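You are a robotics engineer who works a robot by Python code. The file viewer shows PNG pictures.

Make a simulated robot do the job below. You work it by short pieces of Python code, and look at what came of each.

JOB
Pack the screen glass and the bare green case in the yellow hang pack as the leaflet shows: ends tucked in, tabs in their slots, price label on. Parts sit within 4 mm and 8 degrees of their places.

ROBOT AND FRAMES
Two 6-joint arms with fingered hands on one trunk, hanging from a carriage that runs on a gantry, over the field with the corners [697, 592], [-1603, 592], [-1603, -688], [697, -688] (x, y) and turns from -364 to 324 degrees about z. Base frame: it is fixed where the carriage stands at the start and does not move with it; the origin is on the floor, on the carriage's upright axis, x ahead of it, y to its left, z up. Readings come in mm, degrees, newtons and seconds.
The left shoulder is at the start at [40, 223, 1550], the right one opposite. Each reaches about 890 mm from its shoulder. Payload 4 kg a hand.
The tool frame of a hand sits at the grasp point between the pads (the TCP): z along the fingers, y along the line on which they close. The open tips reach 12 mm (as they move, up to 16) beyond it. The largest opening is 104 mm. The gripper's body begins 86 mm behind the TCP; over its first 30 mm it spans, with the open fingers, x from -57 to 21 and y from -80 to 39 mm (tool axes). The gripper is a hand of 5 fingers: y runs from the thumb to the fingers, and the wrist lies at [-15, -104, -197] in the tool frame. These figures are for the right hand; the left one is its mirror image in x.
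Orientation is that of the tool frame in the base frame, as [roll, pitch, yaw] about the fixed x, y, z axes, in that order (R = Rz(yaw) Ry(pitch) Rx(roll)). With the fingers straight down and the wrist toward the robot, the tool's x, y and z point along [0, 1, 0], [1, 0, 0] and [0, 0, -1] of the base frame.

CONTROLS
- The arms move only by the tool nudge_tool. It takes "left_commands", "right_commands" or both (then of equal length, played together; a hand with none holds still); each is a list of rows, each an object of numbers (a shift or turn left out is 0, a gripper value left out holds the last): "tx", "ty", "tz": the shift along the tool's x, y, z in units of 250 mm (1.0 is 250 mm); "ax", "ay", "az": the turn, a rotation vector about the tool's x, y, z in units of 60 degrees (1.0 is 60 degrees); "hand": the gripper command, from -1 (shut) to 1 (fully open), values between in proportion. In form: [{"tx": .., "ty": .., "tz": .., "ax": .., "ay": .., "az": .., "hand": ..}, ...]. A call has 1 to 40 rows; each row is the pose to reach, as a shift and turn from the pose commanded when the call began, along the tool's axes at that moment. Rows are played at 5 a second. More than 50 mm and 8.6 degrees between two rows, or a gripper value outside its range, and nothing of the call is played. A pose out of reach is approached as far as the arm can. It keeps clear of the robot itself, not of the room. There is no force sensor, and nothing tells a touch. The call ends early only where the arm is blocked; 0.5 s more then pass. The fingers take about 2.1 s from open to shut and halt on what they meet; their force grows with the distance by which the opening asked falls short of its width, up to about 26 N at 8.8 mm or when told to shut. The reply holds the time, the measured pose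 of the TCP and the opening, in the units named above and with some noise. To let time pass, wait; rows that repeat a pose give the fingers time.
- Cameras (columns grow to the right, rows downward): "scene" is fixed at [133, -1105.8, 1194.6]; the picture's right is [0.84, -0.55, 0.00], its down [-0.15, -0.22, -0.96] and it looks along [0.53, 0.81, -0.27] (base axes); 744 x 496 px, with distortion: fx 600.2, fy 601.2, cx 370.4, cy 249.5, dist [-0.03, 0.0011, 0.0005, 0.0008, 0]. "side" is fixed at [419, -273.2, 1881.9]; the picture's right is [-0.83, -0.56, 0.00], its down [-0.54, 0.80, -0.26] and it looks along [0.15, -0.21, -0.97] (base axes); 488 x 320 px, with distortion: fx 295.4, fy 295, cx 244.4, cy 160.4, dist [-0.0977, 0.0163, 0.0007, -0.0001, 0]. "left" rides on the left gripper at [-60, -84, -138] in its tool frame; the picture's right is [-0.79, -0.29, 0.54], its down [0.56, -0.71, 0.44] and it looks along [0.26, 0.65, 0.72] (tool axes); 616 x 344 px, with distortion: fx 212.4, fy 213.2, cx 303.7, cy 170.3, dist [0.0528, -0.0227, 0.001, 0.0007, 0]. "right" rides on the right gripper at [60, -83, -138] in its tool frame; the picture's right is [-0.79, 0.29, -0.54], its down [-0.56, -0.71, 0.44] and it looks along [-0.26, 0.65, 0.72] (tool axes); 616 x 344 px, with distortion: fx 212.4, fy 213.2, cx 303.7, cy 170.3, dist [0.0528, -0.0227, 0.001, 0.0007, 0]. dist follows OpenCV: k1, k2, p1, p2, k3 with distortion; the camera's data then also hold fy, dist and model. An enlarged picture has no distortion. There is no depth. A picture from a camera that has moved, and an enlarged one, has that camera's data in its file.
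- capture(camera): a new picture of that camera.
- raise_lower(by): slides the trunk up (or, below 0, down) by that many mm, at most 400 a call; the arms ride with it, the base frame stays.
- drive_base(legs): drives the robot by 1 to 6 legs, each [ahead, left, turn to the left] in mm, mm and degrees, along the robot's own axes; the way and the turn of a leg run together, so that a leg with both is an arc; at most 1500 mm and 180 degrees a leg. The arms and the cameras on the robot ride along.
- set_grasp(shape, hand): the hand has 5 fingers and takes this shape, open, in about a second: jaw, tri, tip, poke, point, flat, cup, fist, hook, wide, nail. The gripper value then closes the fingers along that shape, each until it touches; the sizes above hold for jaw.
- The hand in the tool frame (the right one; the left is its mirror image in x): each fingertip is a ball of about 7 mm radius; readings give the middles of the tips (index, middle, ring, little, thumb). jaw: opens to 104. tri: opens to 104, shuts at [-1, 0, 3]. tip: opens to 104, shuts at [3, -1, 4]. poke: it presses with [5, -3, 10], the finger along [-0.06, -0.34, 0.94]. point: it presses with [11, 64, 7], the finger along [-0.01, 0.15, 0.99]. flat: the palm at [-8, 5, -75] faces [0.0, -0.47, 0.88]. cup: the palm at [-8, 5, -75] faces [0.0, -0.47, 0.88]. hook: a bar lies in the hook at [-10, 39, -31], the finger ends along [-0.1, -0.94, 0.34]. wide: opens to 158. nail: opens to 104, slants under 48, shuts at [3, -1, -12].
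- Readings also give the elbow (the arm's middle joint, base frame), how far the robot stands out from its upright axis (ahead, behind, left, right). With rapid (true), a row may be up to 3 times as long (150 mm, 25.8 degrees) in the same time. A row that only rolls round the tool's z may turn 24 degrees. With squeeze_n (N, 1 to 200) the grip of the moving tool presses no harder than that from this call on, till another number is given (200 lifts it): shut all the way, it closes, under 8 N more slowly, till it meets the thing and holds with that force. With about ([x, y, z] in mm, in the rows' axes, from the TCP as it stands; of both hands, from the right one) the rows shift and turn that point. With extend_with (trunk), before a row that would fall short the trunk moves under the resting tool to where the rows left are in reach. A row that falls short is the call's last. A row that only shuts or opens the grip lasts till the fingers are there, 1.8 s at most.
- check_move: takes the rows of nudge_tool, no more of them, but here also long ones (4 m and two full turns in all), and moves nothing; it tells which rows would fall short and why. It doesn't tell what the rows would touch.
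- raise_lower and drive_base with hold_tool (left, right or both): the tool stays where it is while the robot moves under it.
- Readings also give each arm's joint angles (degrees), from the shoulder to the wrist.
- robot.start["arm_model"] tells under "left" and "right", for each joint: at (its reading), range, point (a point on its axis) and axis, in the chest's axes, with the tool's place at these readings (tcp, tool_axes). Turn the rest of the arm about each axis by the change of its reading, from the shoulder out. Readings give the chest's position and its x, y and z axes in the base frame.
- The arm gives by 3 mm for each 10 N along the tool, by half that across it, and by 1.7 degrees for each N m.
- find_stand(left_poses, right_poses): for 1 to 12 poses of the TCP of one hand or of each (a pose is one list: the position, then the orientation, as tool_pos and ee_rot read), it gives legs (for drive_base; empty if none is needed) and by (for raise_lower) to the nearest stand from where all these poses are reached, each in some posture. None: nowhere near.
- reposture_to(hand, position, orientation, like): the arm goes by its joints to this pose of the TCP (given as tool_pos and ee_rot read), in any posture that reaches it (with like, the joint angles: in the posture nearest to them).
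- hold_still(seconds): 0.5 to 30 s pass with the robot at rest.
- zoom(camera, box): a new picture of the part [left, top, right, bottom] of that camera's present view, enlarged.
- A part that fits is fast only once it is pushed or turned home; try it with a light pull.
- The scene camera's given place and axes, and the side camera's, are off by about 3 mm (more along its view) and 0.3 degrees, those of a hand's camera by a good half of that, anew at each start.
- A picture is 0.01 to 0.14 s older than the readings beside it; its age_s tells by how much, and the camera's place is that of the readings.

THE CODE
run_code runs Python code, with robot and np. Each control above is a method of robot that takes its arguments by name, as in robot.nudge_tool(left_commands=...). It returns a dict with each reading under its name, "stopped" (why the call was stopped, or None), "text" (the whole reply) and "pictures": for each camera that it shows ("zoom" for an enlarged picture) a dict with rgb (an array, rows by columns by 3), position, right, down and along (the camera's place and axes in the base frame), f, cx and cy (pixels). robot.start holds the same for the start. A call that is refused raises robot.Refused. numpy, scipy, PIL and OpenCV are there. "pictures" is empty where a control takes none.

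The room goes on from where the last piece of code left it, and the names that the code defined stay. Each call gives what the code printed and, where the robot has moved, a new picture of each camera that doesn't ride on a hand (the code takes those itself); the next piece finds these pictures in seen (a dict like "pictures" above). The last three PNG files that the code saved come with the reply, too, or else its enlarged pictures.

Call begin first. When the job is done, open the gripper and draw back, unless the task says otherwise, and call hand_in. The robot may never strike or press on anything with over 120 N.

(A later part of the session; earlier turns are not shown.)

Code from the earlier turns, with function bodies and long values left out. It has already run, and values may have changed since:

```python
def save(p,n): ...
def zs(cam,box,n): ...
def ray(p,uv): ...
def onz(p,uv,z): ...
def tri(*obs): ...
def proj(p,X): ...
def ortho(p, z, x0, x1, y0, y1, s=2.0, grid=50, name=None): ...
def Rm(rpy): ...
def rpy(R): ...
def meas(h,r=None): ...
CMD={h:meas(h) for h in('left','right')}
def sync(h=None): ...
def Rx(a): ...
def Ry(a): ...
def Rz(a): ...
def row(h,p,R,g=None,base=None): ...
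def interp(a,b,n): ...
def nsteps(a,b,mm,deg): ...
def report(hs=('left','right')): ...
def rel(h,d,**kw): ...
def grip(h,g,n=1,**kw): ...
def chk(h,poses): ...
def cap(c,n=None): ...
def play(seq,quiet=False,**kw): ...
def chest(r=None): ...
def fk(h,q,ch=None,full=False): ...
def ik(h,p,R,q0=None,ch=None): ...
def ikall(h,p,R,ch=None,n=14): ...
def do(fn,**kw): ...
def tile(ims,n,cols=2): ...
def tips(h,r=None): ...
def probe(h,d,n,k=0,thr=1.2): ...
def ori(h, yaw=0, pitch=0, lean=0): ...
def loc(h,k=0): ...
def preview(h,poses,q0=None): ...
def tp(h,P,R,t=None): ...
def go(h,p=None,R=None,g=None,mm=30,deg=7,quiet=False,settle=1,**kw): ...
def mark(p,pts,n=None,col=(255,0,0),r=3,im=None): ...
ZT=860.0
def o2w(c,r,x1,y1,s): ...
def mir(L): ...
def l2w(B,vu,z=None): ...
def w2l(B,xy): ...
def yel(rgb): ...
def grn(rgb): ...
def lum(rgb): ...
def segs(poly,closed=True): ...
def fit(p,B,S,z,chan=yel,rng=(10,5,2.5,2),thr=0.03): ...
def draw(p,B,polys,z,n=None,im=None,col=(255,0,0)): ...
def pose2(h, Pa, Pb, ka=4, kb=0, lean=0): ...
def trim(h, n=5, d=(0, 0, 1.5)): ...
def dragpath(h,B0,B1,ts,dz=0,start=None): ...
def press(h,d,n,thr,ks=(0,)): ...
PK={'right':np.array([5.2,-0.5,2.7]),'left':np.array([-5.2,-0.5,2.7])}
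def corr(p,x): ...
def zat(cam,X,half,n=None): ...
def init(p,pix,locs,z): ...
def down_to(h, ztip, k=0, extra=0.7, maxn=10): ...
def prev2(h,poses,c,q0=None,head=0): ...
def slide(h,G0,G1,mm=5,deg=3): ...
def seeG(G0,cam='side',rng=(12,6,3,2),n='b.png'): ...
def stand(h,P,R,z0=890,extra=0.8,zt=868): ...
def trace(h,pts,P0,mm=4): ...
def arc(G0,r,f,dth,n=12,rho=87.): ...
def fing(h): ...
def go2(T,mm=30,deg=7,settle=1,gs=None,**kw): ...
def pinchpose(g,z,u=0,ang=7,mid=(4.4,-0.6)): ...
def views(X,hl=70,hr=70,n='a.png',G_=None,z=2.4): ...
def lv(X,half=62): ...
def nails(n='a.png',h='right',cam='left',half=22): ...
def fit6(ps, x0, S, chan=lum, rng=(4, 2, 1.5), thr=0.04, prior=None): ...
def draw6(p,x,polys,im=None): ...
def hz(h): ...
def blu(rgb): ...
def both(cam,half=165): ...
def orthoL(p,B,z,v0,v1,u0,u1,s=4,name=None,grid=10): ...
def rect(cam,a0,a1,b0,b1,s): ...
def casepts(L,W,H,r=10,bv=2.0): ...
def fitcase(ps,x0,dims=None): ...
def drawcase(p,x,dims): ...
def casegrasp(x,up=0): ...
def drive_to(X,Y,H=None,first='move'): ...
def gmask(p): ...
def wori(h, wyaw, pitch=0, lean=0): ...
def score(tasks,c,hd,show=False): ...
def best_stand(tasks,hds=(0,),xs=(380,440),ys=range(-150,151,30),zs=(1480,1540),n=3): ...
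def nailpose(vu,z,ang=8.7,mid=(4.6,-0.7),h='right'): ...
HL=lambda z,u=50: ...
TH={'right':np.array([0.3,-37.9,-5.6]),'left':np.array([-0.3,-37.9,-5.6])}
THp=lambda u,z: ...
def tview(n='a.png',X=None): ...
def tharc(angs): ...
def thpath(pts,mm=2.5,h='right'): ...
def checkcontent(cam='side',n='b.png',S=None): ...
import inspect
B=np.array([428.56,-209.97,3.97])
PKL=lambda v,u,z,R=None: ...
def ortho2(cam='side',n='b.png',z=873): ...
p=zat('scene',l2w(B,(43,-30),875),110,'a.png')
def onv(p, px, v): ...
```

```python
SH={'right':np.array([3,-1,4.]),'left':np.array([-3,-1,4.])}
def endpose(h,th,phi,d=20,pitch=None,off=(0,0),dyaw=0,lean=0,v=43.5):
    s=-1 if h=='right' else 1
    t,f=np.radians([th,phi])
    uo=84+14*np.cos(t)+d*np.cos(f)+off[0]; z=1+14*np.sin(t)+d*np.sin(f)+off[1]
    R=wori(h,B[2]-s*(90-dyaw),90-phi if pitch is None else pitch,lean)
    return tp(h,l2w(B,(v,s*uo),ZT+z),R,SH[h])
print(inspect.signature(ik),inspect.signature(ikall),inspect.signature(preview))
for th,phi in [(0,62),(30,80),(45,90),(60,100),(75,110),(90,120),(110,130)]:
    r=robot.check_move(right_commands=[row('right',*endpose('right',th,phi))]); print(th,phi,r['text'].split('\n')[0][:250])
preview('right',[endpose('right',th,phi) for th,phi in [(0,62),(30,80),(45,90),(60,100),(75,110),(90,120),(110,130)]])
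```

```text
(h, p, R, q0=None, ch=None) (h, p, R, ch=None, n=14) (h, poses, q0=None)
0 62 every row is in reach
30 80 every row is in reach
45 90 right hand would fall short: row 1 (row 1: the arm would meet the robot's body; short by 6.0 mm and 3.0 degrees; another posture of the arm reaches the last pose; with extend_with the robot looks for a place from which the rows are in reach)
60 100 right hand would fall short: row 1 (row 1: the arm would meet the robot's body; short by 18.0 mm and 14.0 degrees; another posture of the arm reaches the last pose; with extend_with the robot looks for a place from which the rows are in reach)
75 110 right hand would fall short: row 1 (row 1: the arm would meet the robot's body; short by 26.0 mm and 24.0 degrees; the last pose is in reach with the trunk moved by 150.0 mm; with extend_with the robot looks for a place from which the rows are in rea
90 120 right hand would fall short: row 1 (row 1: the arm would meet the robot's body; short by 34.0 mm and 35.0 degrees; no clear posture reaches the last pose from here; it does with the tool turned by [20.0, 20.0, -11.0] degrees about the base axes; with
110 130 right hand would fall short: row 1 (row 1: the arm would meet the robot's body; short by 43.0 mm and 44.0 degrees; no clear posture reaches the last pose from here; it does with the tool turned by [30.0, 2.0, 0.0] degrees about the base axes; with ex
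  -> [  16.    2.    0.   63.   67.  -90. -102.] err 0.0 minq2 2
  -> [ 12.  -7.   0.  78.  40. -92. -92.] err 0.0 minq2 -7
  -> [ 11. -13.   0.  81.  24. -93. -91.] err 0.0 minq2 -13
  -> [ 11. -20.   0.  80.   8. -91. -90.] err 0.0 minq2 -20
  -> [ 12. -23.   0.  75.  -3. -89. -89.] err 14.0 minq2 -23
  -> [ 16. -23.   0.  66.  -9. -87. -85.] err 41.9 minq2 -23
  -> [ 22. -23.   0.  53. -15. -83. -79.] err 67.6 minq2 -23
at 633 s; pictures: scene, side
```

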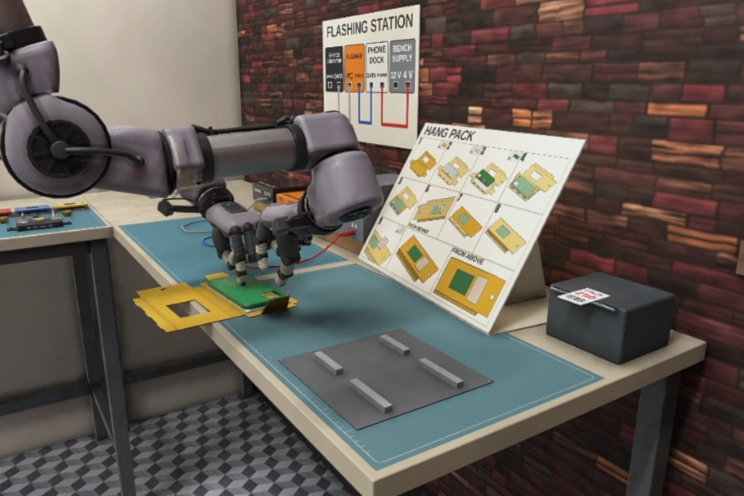

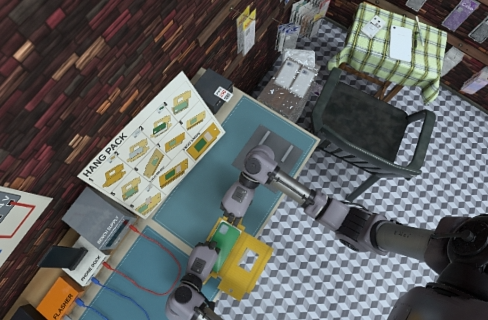

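```python
go('right',*endpose('right',0,60,d=60,pitch=28),g=-0.58)
trim('right',4)
go('right',*endpose('right',0,58,d=40,pitch=28),mm=8,quiet=True)
go('right',*endpose('right',0,59,d=19,pitch=28),mm=5)
fing('right'); print([ (w2l(B,t),round(t[2]-ZT,1)) for t in tips('right')[[0,4]]])
p=zat('scene',l2w(B,(43,-100),880),60,'a.png'); save(hz('right'),'c.png')
```

```text
right pos [ 483.2 -334.4  916. ] rpy [ 151.9    0.1 -176.1] err [-0.68  1.04 -0.96] [ 0.11 -0.09 -0.07] w 19.4 q [ 14.   5.   0.  73.  70. -94. -96.]
trim right [ 0.67 -0.09 -0.64] sd [0.34 0.34 0.79] [ 0.11 -0.19  0.03]
right pos [ 481.4 -314.6  881.3] rpy [ 152.2   -0.1 -176.1] err [-1.08  0.67  0.01] [-0.21  0.09 -0.07] w 20.5 q [  16.    2.    0.   63.   66.  -90. -102.]
right w 20.5 [[7.0, 16.7, 4.5], [-10.1, -3.5, -46.5], [0.3, -18.0, 2.6]]
[(array([ 38.5 , -91.16]), np.float64(25.1)), (array([  45.13, -122.75]), np.float64(10.6))]
at 640 s; pictures: scene, side, a.png, c.png
```

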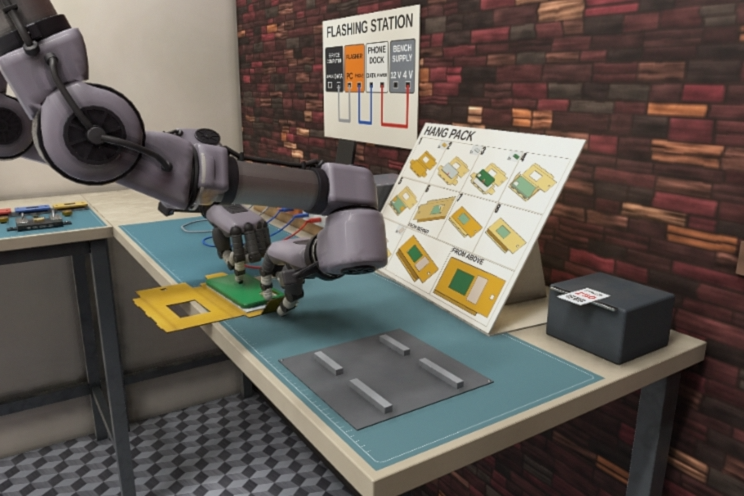

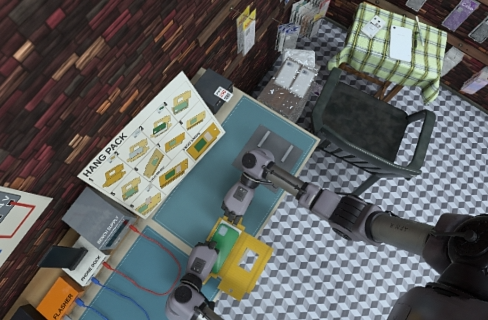

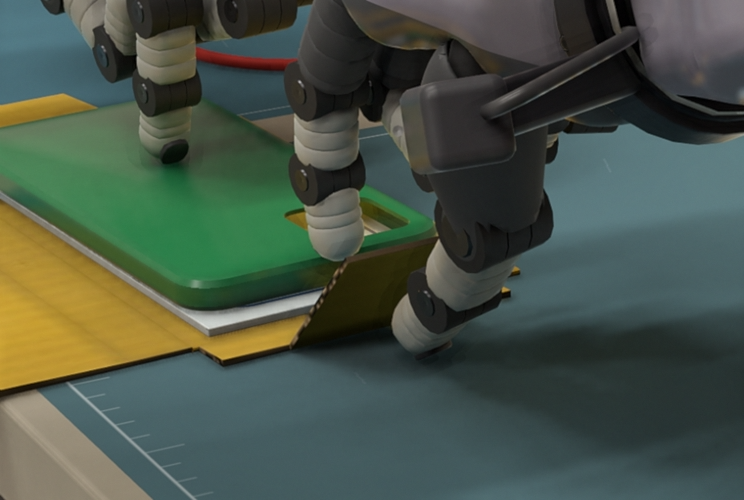

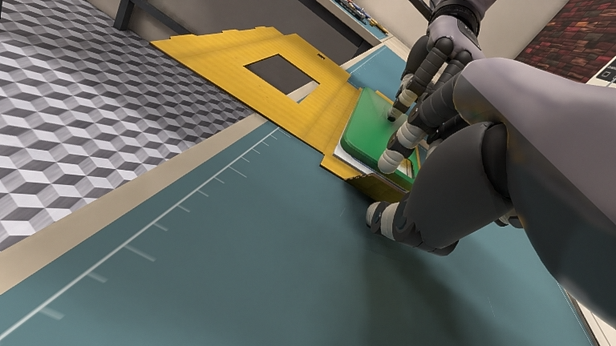

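```python
grip('right',-0.85,2,quiet=True); grip('right',-1,4); fing('right')
def endmove(h,pts,mm=2.5,deg=3,**kw):
    seq=[];cur=CMD[h]
    for a in pts:
        b=endpose(h,*a,**kw); seq+=interp(cur,b,nsteps(cur,b,mm,deg)); cur=b
    play({h:seq+[seq[-1]]}); fing(h); print([ (w2l(B,t),round(float(t[2]-ZT),1)) for t in tips(h)[[0,4]]])
endmove('right',[(0,62),(10,70),(20,76),(32,80)],d=19)
report(['left'])
p=zat('scene',l2w(B,(43,-90),880),60,'a.png'); p2=zat('scene',l2w(B,(20,0),870),170,'c.png')
```

```text
right pos [ 481.2 -314.6  881.4] rpy [ 152.2   -0.1 -176.5] err [-1.28  0.67  0.11] [-0.21  0.09 -0.47] w 5.8 q [  16.    2.    0.   63.   67.  -90. -102.]
right w 5.8 [[5.6, 5.0, 2.4], [-10.4, -2.6, -59.0], [0.4, -4.6, 1.9]]
right pos [ 480.8 -304.4  891. ] rpy [ 170.1   -0.2 -176.5] err [-0.99  1.   -0.24] [-0.11  0.19 -0.47] w 5.3 q [ 11.  -7.   0.  79.  40. -92. -92.]
right w 5.3 [[5.6, 5.0, 2.4], [-10.4, -2.6, -59.0], [-0.7, -5.3, 1.2]]
[(array([ 40.02, -92.44]), 29.5), (array([  46.23, -102.84]), 28.9)]
left pos [ 477.8 -188.3  882.6] rpy [160.1   0.    9.9] err [1.84 2.34 3.39] [ 0.1   0.02 -0.1 ] w 0.0 q [  5.  -8.   0.  81.  50. -78. -87.]
at 645 s; pictures: scene, side, a.png, c.png
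```

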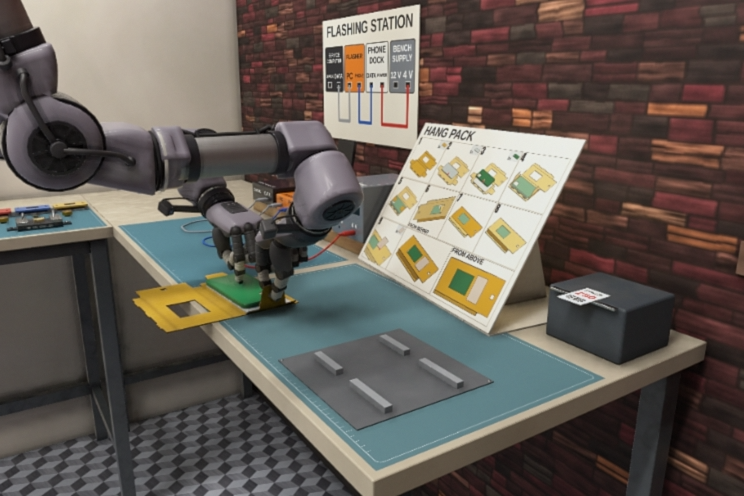

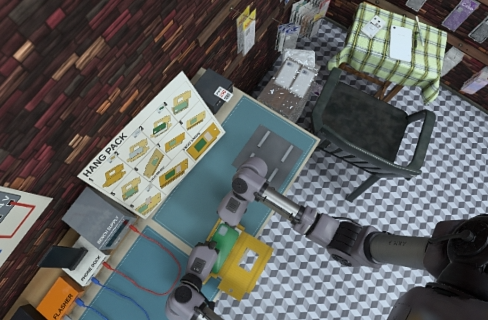

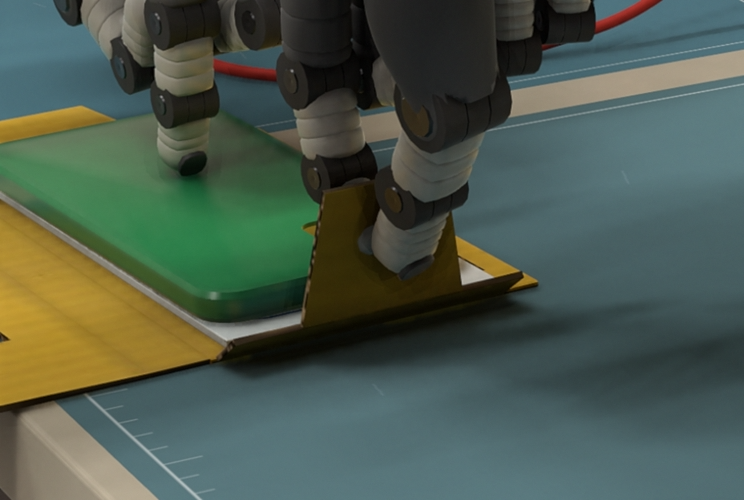

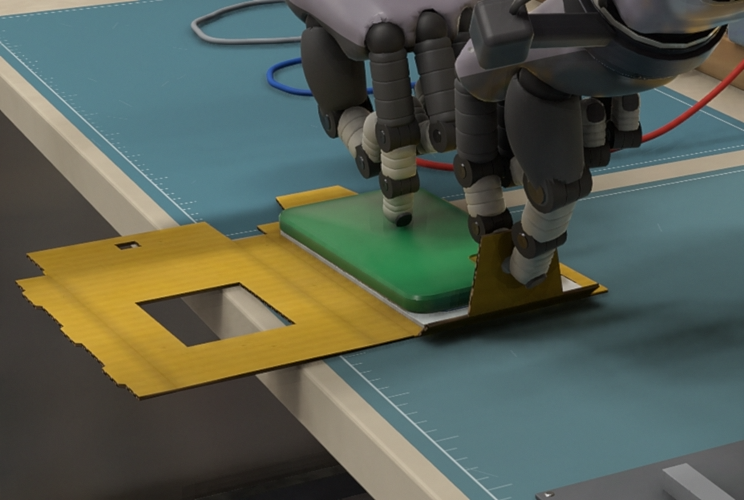

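```python
print(onv(p,(228,343),2),onv(p,(522,272),85.5),onv(p,(324,190),26.5),onv(p,(302,325),20.5),onv(p,(538,286),96))
endmove('right',[(45,81),(55,81),(65,81)],d=19)
report(['left'])
p=zat('scene',l2w(B,(43,-90),880),60,'a.png'); p2=zat('scene',l2w(B,(20,0),870),170,'c.png')
```

```text
[-90.18   7.67] [-92.31   8.96] [-98.08  45.37] [-94.29   9.52] [-82.14  -0.33]
right pos [ 480.  -298.9  895.9] rpy [ 170.8    0.1 -176.3] err [-1.35  0.16 -0.66] [ 0.21 -0.09 -0.27] w 5.3 q [ 11.  -8.   0.  80.  38. -92. -91.]
right w 5.3 [[5.6, 5.0, 2.4], [-10.4, -2.6, -59.0], [-0.7, -5.3, 1.2]]
[(array([ 39.59, -86.93]), 34.3), (array([ 45.84, -97.32]), 33.9)]
left pos [ 477.8 -188.7  882.5] rpy [160.1   0.    9.9] err [1.84 1.94 3.29] [ 0.1   0.02 -0.1 ] w 0.0 q [  5.  -8.   0.  81.  50. -78. -87.]
at 646 s; pictures: scene, side, a.png, c.png
```

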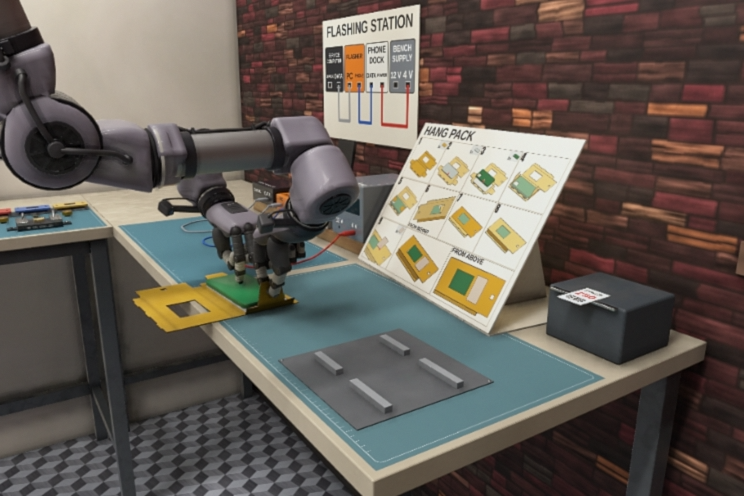

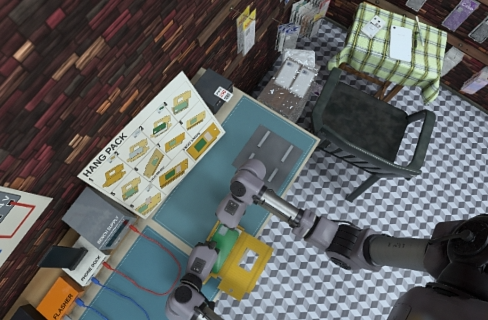

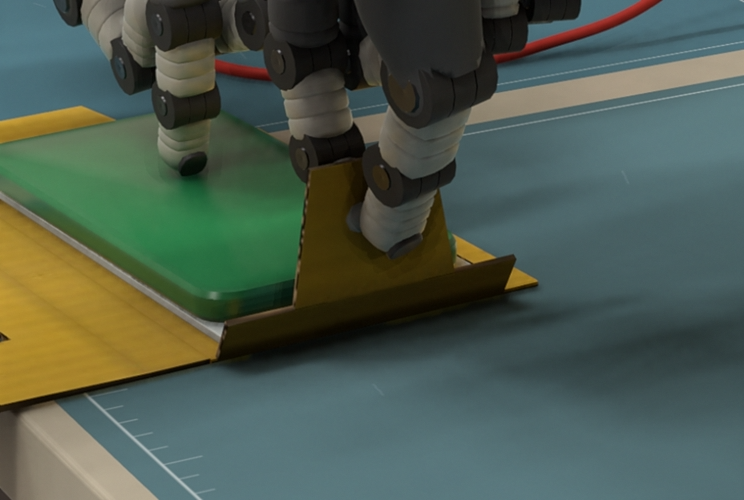

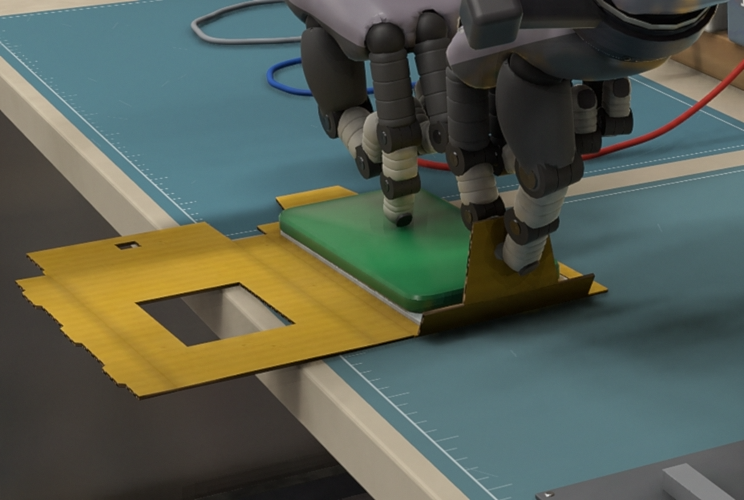

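```python
print(onv(p,(226,323),2),onv(p,(514,256),85.5),onv(p,(311,167),26.5),onv(p,(294,306),20.5),onv(p,(538,286),96))
endmove('right',[(78,81),(90,81),(104,80)],d=19)
report(['left'])
p=zat('scene',l2w(B,(43,-90),880),60,'a.png'); p2=zat('scene',l2w(B,(20,0),870),170,'c.png')
```

```text
[-89.66  12.86] [-88.31  12.28] [-91.42  49.65] [-90.26  13.41] [-82.14  -0.33]
right pos [ 480.4 -290.8  897.2] rpy [ 170.4    0.2 -176.5] err [-0.34 -0.63 -0.21] [-0.39 -0.23 -0.47] w 5.3 q [ 11.  -9.   0.  80.  38. -92. -91.]
right w 5.3 [[5.6, 5.0, 2.4], [-10.4, -2.6, -59.0], [-0.9, -5.4, 0.9]]
[(array([ 40.57, -78.85]), 35.6), (array([ 46.98, -89.41]), 35.4)]
left pos [ 478.  -189.3  882.6] rpy [160.    0.    9.9] err [2.04 1.34 3.39] [-0.  -0.  -0.1] w 0.0 q [  5.  -8.   0.  81.  50. -78. -87.]
at 648 s; pictures: scene, side, a.png, c.png
```

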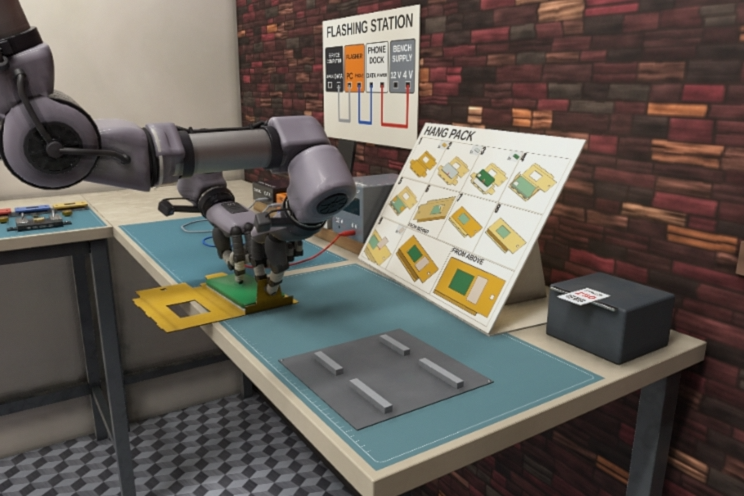

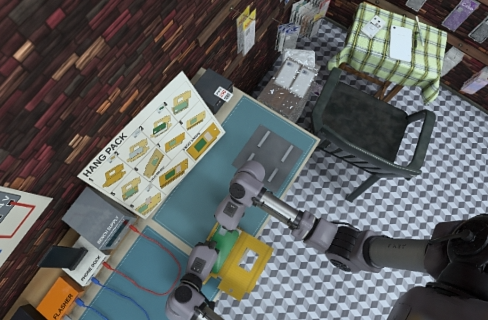

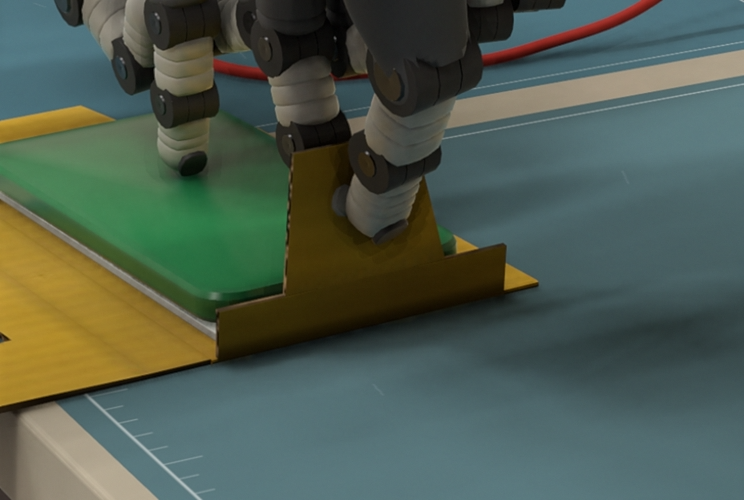

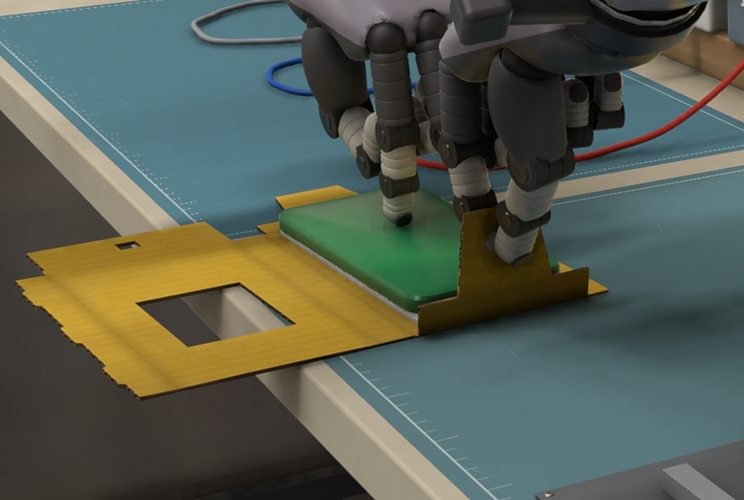

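```python
print(onv(p,(218,309),2),onv(p,(219,360),2),onv(p,(505,244),85.5),onv(p,(504,291),85.5),onv(p,(294,152),26.5),onv(p,(285,293),20.5))
endmove('right',[(104,80)],d=19,off=(-6.0,-1.0))
report(['left'])
p=zat('scene',l2w(B,(43,-90),880),60,'a.png'); p2=zat('scene',l2w(B,(20,0),870),170,'c.png')
```

```text
[-85.38  15.29] [-84.27   1.23] [-83.69  14.31] [-82.3    0.63] [-82.2   51.17] [-85.44  15.47]
right pos [ 479.  -285.3  896.8] rpy [ 170.3    0.1 -176.5] err [-1.32 -1.11  0.39] [-0.29 -0.12 -0.47] w 5.3 q [ 11. -10.   0.  80.  37. -92. -91.]
right w 5.3 [[5.6, 5.0, 2.4], [-10.4, -2.6, -59.0], [-0.5, -5.1, 0.7]]
[(array([ 39.55, -73.26]), 35.3), (array([ 45.57, -83.55]), 35.3)]
left pos [ 478.  -192.   882.5] rpy [160.    0.    9.9] err [ 2.04 -1.36  3.29] [-0.  -0.  -0.1] w 0.0 q [  5.  -8.   0.  81.  50. -78. -87.]
at 649 s; pictures: scene, side, a.png, c.png
```

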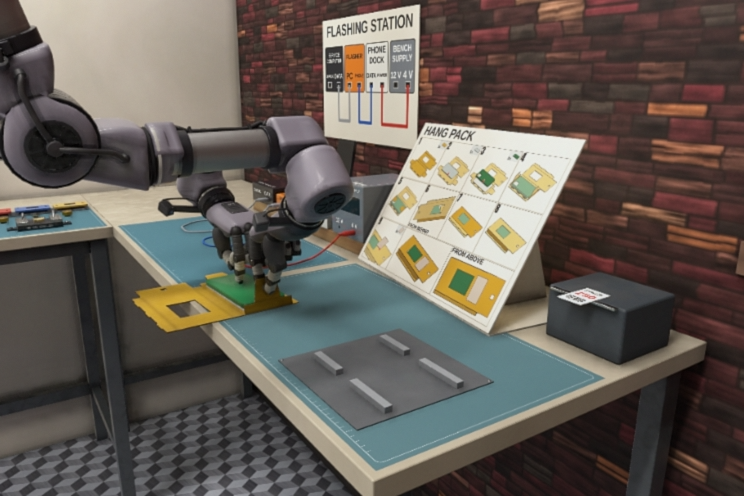

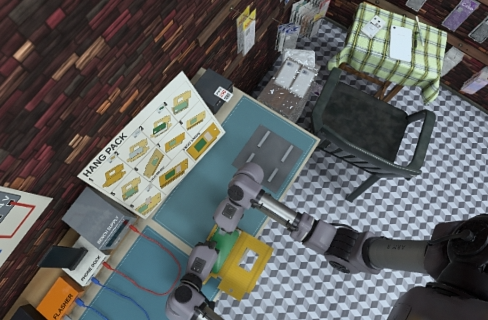

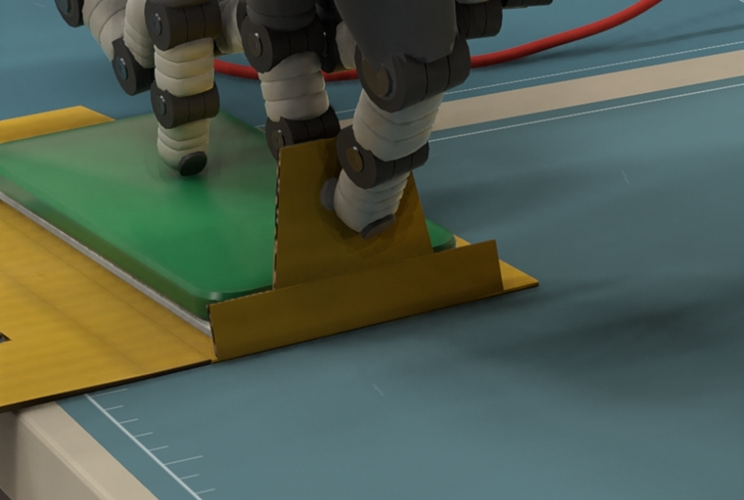

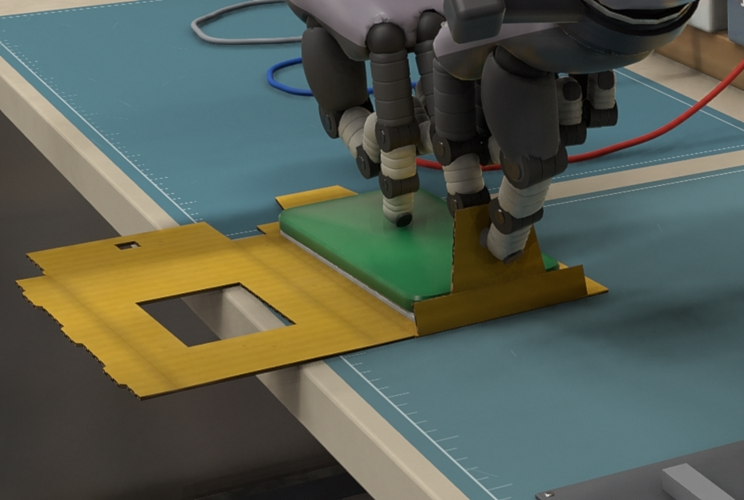

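```python
print(onv(p,(212,305),2),onv(p,(217,360),2),onv(p,(495,240),85.5),onv(p,(503,291),85.5))
endmove('right',[(104,80)],d=19,off=(-7.7,-1.4))
pa=zat('scene',l2w(B,(43,-90),880),60,'b.png')
endmove('right',[(104,80)],d=19,off=(0,0))
grip('right',-0.55,3); fing('right')
p=zat('scene',l2w(B,(43,-90),880),60,'a.png')
```

```text
[-81.94  15.32] [-83.08   0.85] [-78.35  13.9 ] [-81.76   0.46]
right pos [ 479.7 -284.   895.9] rpy [ 170.4    0.1 -176.5] err [-0.5  -1.51 -0.11] [-0.39 -0.13 -0.47] w 5.3 q [ 11. -10.   0.  80.  37. -92. -91.]
right w 5.3 [[5.6, 5.0, 2.4], [-10.4, -2.6, -59.0], [-0.5, -5.1, 0.7]]
[(array([ 40.34, -72.02]), 34.4), (array([ 46.35, -82.31]), 34.4)]
right pos [ 479.5 -290.1  896.3] rpy [ 170.3    0.1 -176.5] err [-1.24  0.07 -1.11] [-0.29 -0.12 -0.47] w 5.1 q [ 11.  -9.   0.  80.  38. -92. -91.]
right w 5.1 [[5.6, 5.0, 2.4], [-10.4, -2.6, -59.0], [-0.5, -5.1, 0.7]]
[(array([ 39.72, -78.09]), 34.8), (array([ 45.73, -88.38]), 34.8)]
right pos [ 479.  -290.5  896.4] rpy [ 170.3   -0.1 -176.3] err [-1.74 -0.33 -1.01] [-0.31  0.08 -0.27] w 23.8 q [ 11.  -9.   0.  80.  38. -92. -91.]
right w 23.8 [[6.5, 18.1, 4.4], [-9.8, -4.2, -47.3], [-0.1, -19.4, 3.3]]
at 653 s; pictures: scene, side, b.png, a.png
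```

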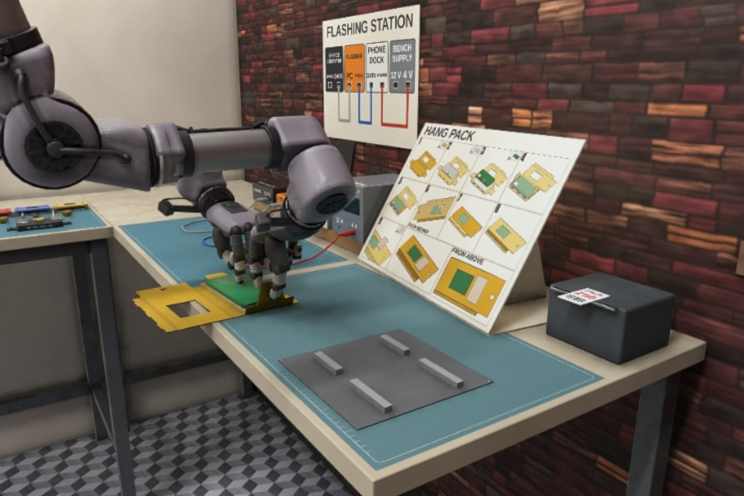

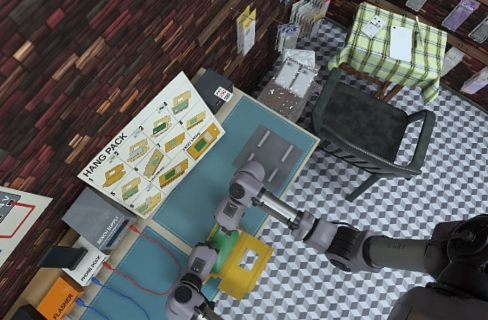

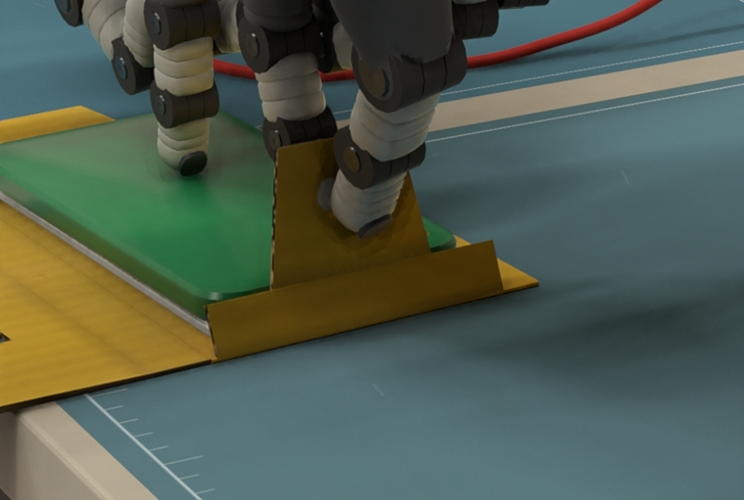

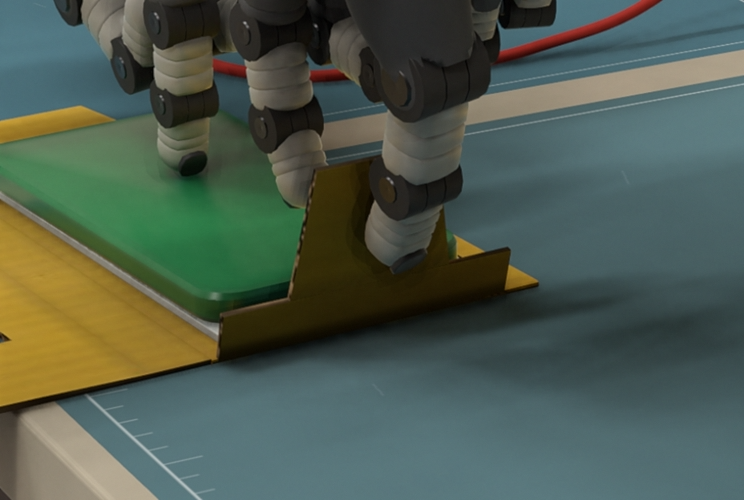

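```python
print(onv(p,(222,313),2),onv(p,(220,360),2),onv(p,(509,248),85.5),onv(p,(504,292),85.5),onv(p,(317,169),26.5))
go('right',*endpose('right',85,72,d=60,pitch=12),mm=8,quiet=True)
go('right',*endpose('right',85,60,d=100,pitch=20),quiet=True)
go('left',*PKL(43.5,15,884),mm=2.5,quiet=True)
go('left',*PKL(43.5,15,905),quiet=True)
go('left',*PKL(43.5,150,930))
b=checkcontent('side'); p=zat('scene',l2w(B,(20,0),870),170,'a.png')
```

```text
[-87.62  14.9 ] [-84.87   1.42] [-85.77  13.78] [-82.28   0.34] [-94.73  50.01]
left pos [465.  -55.5 931.5] rpy [160.   0.  10.] err [-1.61  0.47 -1.21] [-0. -0. -0.] w 0.0 q [  1.  13.   0.  94.  69. -83. -80.]
fit [ 428.56 -210.35    4.07] n 258 of 310 med 0.22
at 659 s; pictures: scene, side, b.png, a.png
```

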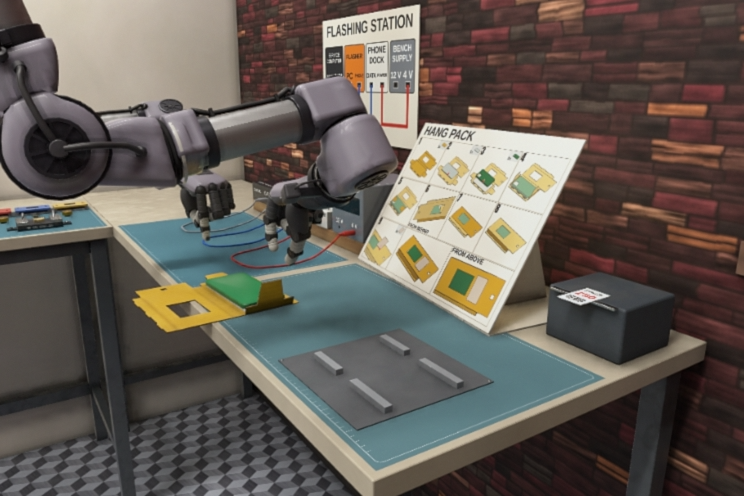

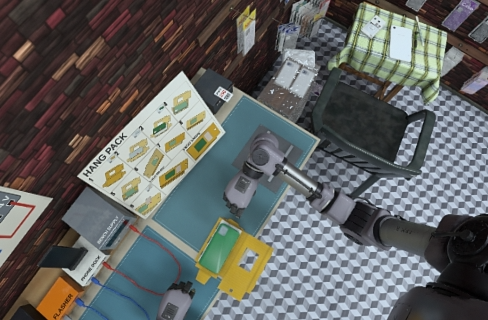

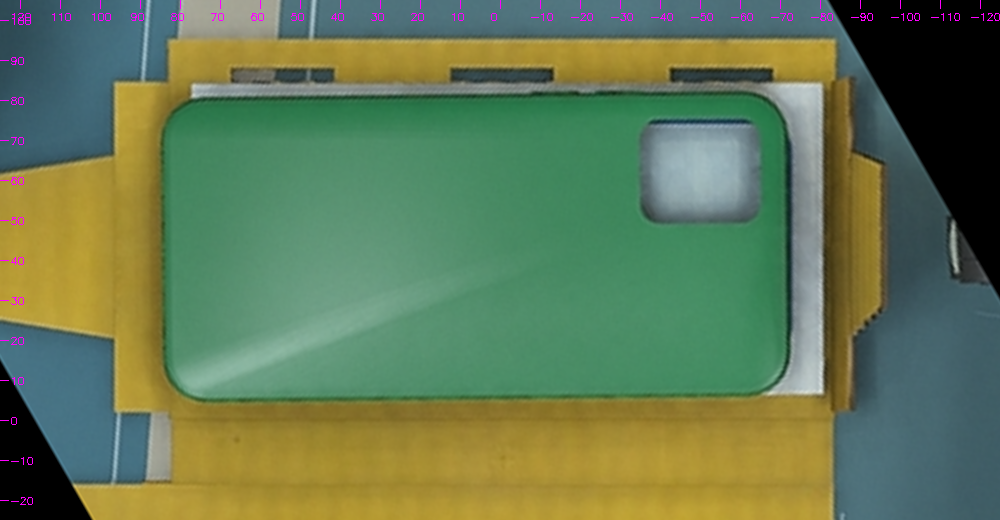

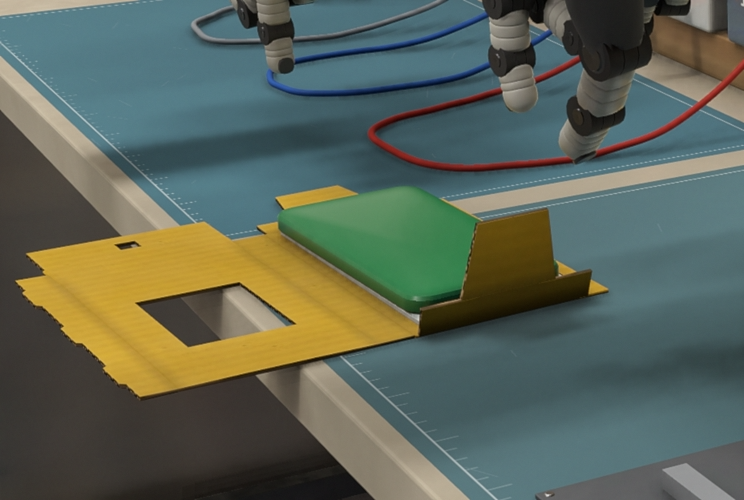

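```python
def casepos(p=None,show=None):
    # ends and sides of the green case in blank coordinates, from the side camera
    p=p or zat('side',l2w(B,(43,0),863),110)
    s=4; im=orthoL(p,B,871,-10,100,-100,100,s=s,grid=0).astype(float)
    g=(im[...,1]-im[...,0])
    us=100-np.arange(im.shape[1])/s; vs=100-np.arange(im.shape[0])/s
    m=(g>18)&(im[...,1]-im[...,2]>8)
    out=[]
    for v0,v1 in [(16,30),(57,71)]:
        pr=m[(vs>v0)&(vs<v1)].mean(0)>0.5; i=np.where(pr)[0]; out+= [us[i[0]],us[i[-1]]]
    for u0,u1 in [(35,55),(-35,-20)]:
        pr=m[:,(us>u0)&(us<u1)].mean(1)>0.5; i=np.where(pr)[0]; out+= [vs[i[0]],vs[i[-1]]]
    print('case ends',out[:4],'sides',out[4:]); 
    if show: orthoL(p,B,871,-25,105,-110,110,s=4,name=show)
    return p
B=np.array([428.56,-210.2,4.02])
casepos()
go('left',*PKL(43.5,100,900),quiet=True)
go('left',*PKL(43.5,100,874),mm=8,quiet=True)
go('left',*PKL(43.5,83.8,874),mm=2.5)
casepos()
go('left',*PKL(43.5,92,875),mm=3,quiet=True)
go('left',*PKL(43.5,120,905),quiet=True)
casepos()
for i in range(2):
    do('hold_still',seconds=3); casepos(show='b.png')
p=zat('scene',l2w(B,(20,50),868),50,'a.png')
```

```text
case ends [np.float64(83.5), np.float64(-72.25), np.float64(83.75), np.float64(-71.75)] sides [np.float64(80.5), np.float64(4.5), np.float64(81.75), np.float64(5.5)]
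left pos [ 471.  -122.3  874.9] rpy [160.   0.  10.] err [-0.12 -0.09 -1.81] [-0. -0. -0.] w 0.0 q [  4.   2.   0.  81.  59. -79. -88.]
case ends [np.float64(80.25), np.float64(-75.75), np.float64(64.75), np.float64(-75.25)] sides [np.float64(80.75), np.float64(4.75), np.float64(81.75), np.float64(5.5)]
case ends [np.float64(79.75), np.float64(-76.0), np.float64(80.0), np.float64(-75.75)] sides [np.float64(80.75), np.float64(4.75), np.float64(81.75), np.float64(5.5)]
case ends [np.float64(79.75), np.float64(-76.0), np.float64(80.0), np.float64(-75.75)] sides [np.float64(80.75), np.float64(4.75), np.float64(81.75), np.float64(5.5)]
case ends [np.float64(79.75), np.float64(-76.0), np.float64(80.0), np.float64(-75.75)] sides [np.float64(80.75), np.float64(4.75), np.float64(81.75), np.float64(5.5)]
at 671 s; pictures: scene, side, b.png, a.png
```

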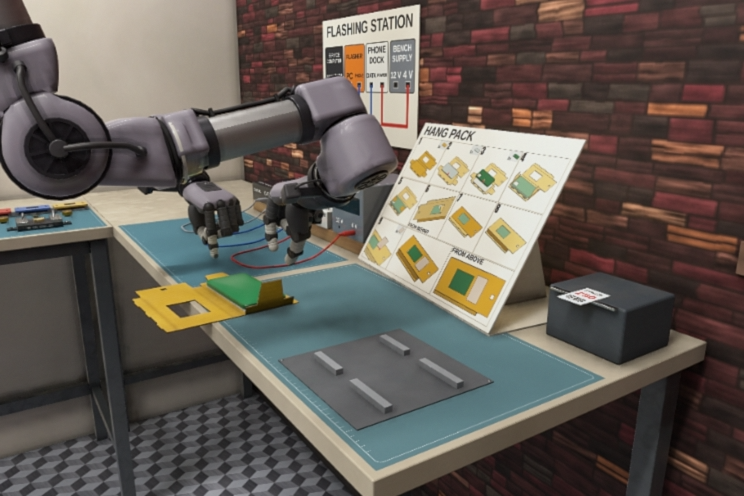

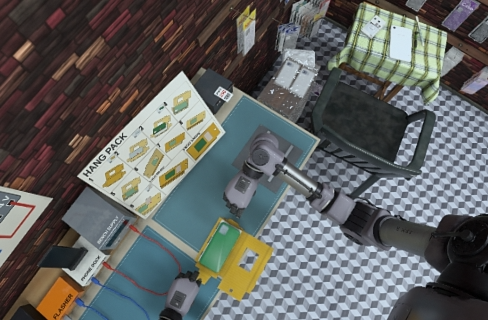

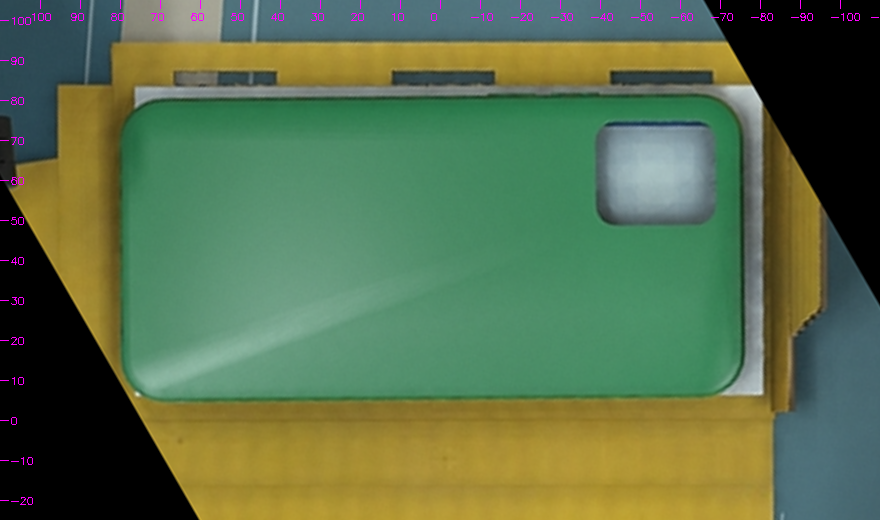

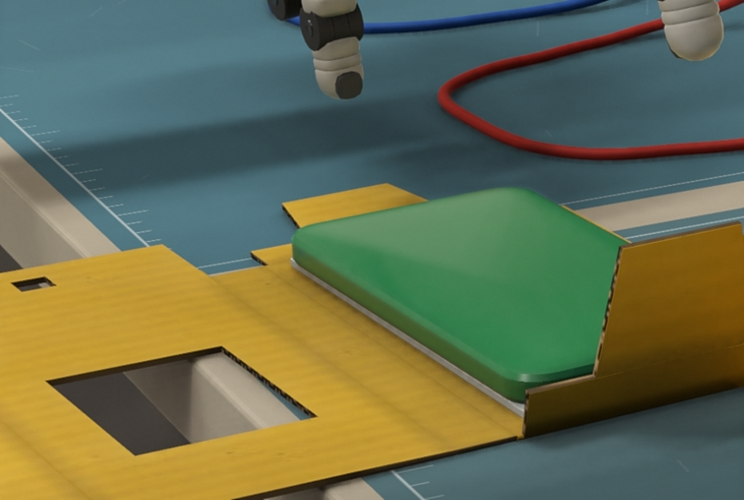

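```python
go('left',*PKL(43.5,95,890),quiet=True)
go('left',*PKL(43.5,92,874),mm=8,quiet=True)
go('left',*PKL(43.5,81.2,874),mm=2.5); print(loc('left',0))
go('left',*PKL(43.5,92,875),mm=3,quiet=True)
go('left',*PKL(43.5,160,930),quiet=True)
casepos(show='b.png')
print(chest())
```

```text
left pos [ 471.3 -124.   876.5] rpy [160.    0.    9.9] err [-0.    0.8  -0.21] [-0.  -0.  -0.1] w 0.0 q [  4.   2.   0.  81.  59. -79. -88.]
[-5.3 -1.3  1.8]
case ends [np.float64(78.0), np.float64(-77.75), np.float64(78.0), np.float64(-77.5)] sides [np.float64(81.0), np.float64(5.25), np.float64(81.75), np.float64(5.5)]
(array([  59.2, -224.6, 1472.5]), array([[ 1.  ,  0.01,  0.  ],
       [-0.01,  1.  ,  0.  ],
       [ 0.  , -0.  ,  1.  ]]))
at 676 s; pictures: scene, side, b.png
```

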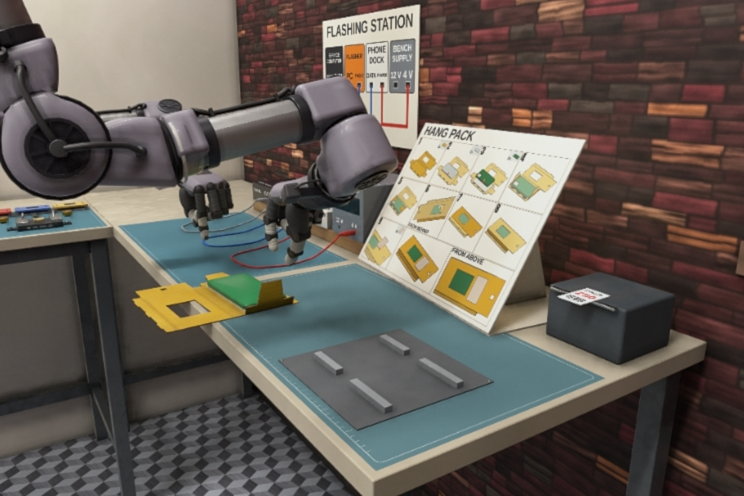

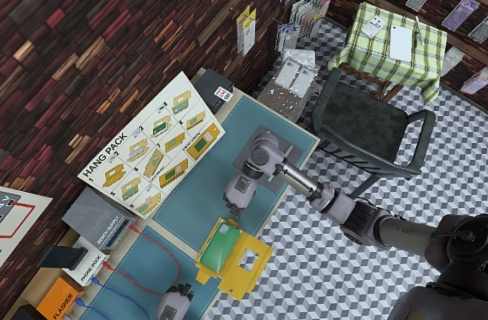

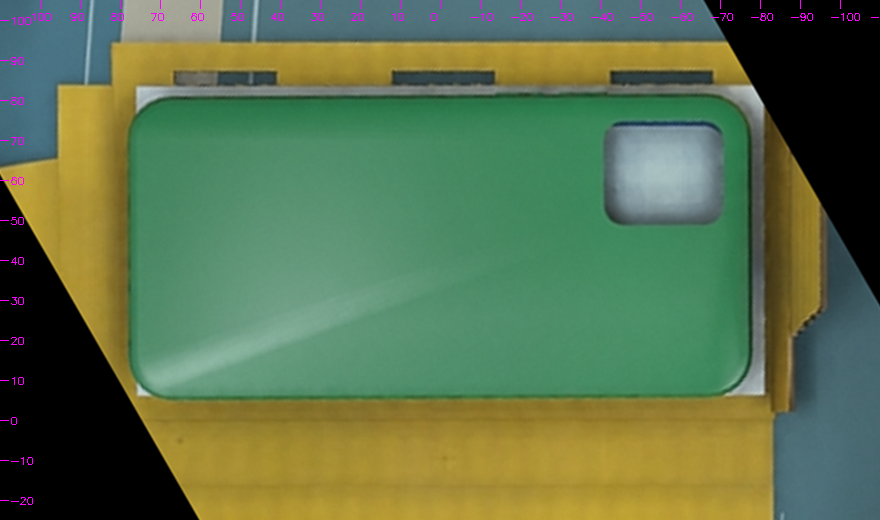

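```python
RRk=wori('right',80,20)
PKR=lambda v,u,z,R=None: tp('right',l2w(B,(v,u),z),RRk if R is None else R,PK['right'])
RTL=wori('left',B[2]-90,22)
THL=lambda u,z: tp('left',l2w(B,(43.5,u),z),RTL,TH['left'])
tasks=[('right',*PKR(43.5,-15,877)),('right',*PKR(43.5,-15,930)),('left',*endpose('left',0,60,d=19)),('left',*endpose('left',104,80,d=19,off=(-8,-1))),('left',*THL(145,868)),('left',*THL(105,872))]
for y in [-224,-205,-195,-185]:
    for hd in [0,3]:
        score(tasks,[59,y,1472],hd,True)
```

```text
[  59 -224 1472] 0 -3.5 [('right', [6, -12, 78, 45, -77, -88]), ('right', [4, -14, 91, 42, -84, -81]), ('left', [9, 8, 71, 76, -85, -99]), ('left', [6, -5, 87, 42, -89, -85]), ('left', [7, 5, 77, 65, -85, -94]), ('left', [7, 0, 79, 59, -84, -92])]
[  59 -224 1472] 3 -0.7 [('right', [4, -10, 81, 47, -75, -86]), ('right', [2, -12, 93, 44, -82, -79]), ('left', [12, 5, 68, 73, -87, -100]), ('left', [8, -8, 84, 39, -90, -87]), ('left', [9, 2, 74, 62, -86, -95]), ('left', [9, -3, 75, 57, -86, -94])]
[  59 -205 1472] 0 -0.6 [('right', [6, -10, 79, 48, -77, -88]), ('right', [3, -12, 91, 45, -85, -81]), ('left', [9, 6, 72, 74, -84, -98]), ('left', [6, -8, 86, 39, -88, -85]), ('left', [7, 3, 78, 62, -84, -93]), ('left', [7, -2, 78, 57, -84, -92])]
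[  59 -205 1472] 3 0.2 [('right', [4, -7, 82, 50, -76, -86]), ('right', [2, -9, 94, 47, -83, -78]), ('left', [11, 3, 68, 70, -86, -99]), ('left', [8, -11, 83, 36, -89, -88]), ('left', [9, 0, 75, 59, -86, -95]), ('left', [9, -5, 75, 54, -85, -94])]
[  59 -195 1472] 0 0.9 [('right', [6, -8, 80, 49, -78, -88]), ('right', [3, -10, 92, 46, -85, -80]), ('left', [8, 5, 72, 72, -84, -98]), ('left', [6, -9, 86, 37, -88, -85]), ('left', [7, 2, 78, 61, -84, -93]), ('left', [7, -4, 78, 56, -83, -92])]
[  59 -195 1472] 3 -1.1 [('right', [4, -6, 83, 51, -76, -86]), ('right', [1, -7, 95, 48, -83, -78]), ('left', [11, 2, 69, 69, -86, -99]), ('left', [8, -12, 83, 35, -89, -88]), ('left', [9, -1, 75, 58, -86, -95]), ('left', [9, -6, 75, 53, -85, -94])]
[  59 -185 1472] 0 0.2 [('right', [5, -7, 80, 50, -78, -88]), ('right', [3, -9, 92, 48, -85, -80]), ('left', [8, 4, 72, 71, -84, -97]), ('left', [6, -11, 86, 36, -88, -85]), ('left', [7, 0, 78, 60, -84, -93]), ('left', [7, -5, 78, 54, -83, -92])]
[  59 -185 1472] 3 -2.5 [('right', [3, -4, 83, 52, -77, -86]), ('right', [1, -6, 95, 50, -83, -78]), ('left', [11, 1, 69, 68, -85, -99]), ('left', [8, -13, 83, 34, -88, -88]), ('left', [9, -3, 75, 57, -85, -94]), ('left', [9, -8, 75, 52, -84, -94])]
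at 676 s; pictures: none, as the robot has not moved
```

```python
drive_to(59,-197)
do('set_grasp',shape='poke',hand='right'); do('set_grasp',shape='nail',hand='left')
go('left',*THL(175,915),g=0.15)
go('right',*PKR(43.5,-120,965),quiet=True)
go('right',*PKR(43.5,-20,940),quiet=True)
go('right',*PKR(43.5,-15,895),mm=15)
trim('right',4)
def leftend(p=None):
    p=p or zat('side',l2w(B,(43,50),863),70)
    s=4; im=orthoL(p,B,871,10,77,40,100,s=s,grid=0).astype(float)
    us=100-np.arange(im.shape[1])/s; vs=77-np.arange(im.shape[0])/s
    m=(im[...,1]-im[...,0]>18)&(im[...,1]-im[...,2]>8); out=[]
    for v0,v1 in [(16,30),(57,71)]:
        i=np.where(m[(vs>v0)&(vs<v1)].mean(0)>0.5)[0]; out.append(float(us[i[0]]))
    return out
for z in [888,885,884,883,882,881,880,879]:
    go('right',*PKR(43.5,-15,z),quiet=True,mm=4)
    t=tips('right')[0]; print(z,'tip',w2l(B,t),round(t[2],1),'loc',loc('right',0),'err',meas('right')[0]-CMD['right'][0],leftend())
p=zat('scene',l2w(B,(20,0),870),170,'a.png')
```

```text
base [57.8, -194.8, -0.3] chest [59.6, -196.3, 1472.6]
left pos [463.  -70.9 926. ] rpy [157.8   0.1   3.7] err [ 0.41 -1.19  1.99] [-0.21  0.09 -0.32] w 62.9 q [  4.   7.   0.  89.  66. -88. -85.]
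right pos [ 478.7 -223.   897.2] rpy [159.8  -0.1 170.2] err [ 0.65  0.46 -0.51] [0.21 0.06 0.2 ] w 0.0 q [  5.  -9.   0.  83.  48. -80. -86.]
trim right [ 1.38 -0.29  0.69] sd [0.43 0.35 0.86] [0.21 0.01 0.2 ]
888 tip [ 42.9  -14.47] 886.7 loc [ 4.7 -0.5  3. ] err [-1.15  0.46 -1.01] [77.75, 77.75]
885 tip [ 43.68 -14.72] 883.2 loc [ 4.7 -0.5  3. ] err [-0.35  0.26 -1.51] [77.75, 77.75]
884 tip [ 43.44 -13.9 ] 882.6 loc [ 4.7 -0.5  3. ] err [-0.65  1.06 -1.11] [77.75, 77.75]
883 tip [ 43.48 -14.81] 881.5 loc [ 4.7 -0.5  3. ] err [-0.55  0.16 -1.21] [77.75, 77.75]
882 tip [ 43.82 -14.23] 881.3 loc [ 4.7 -0.5  3. ] err [-0.25  0.76 -0.41] [77.75, 77.75]
881 tip [ 44.   -14.44] 881.4 loc [ 4.7 -0.5  3. ] err [-0.05  0.56  0.69] [77.75, 77.75]
880 tip [ 44.65 -15.19] 880.3 loc [ 4.7 -0.5  3. ] err [ 0.65 -0.14  0.59] [77.75, 78.0]
879 tip [ 44.94 -15.41] 880.4 loc [ 4.7 -0.5  3. ] err [ 0.95 -0.34  1.69] [77.75, 78.0]
at 692 s; pictures: scene, side, a.png
```

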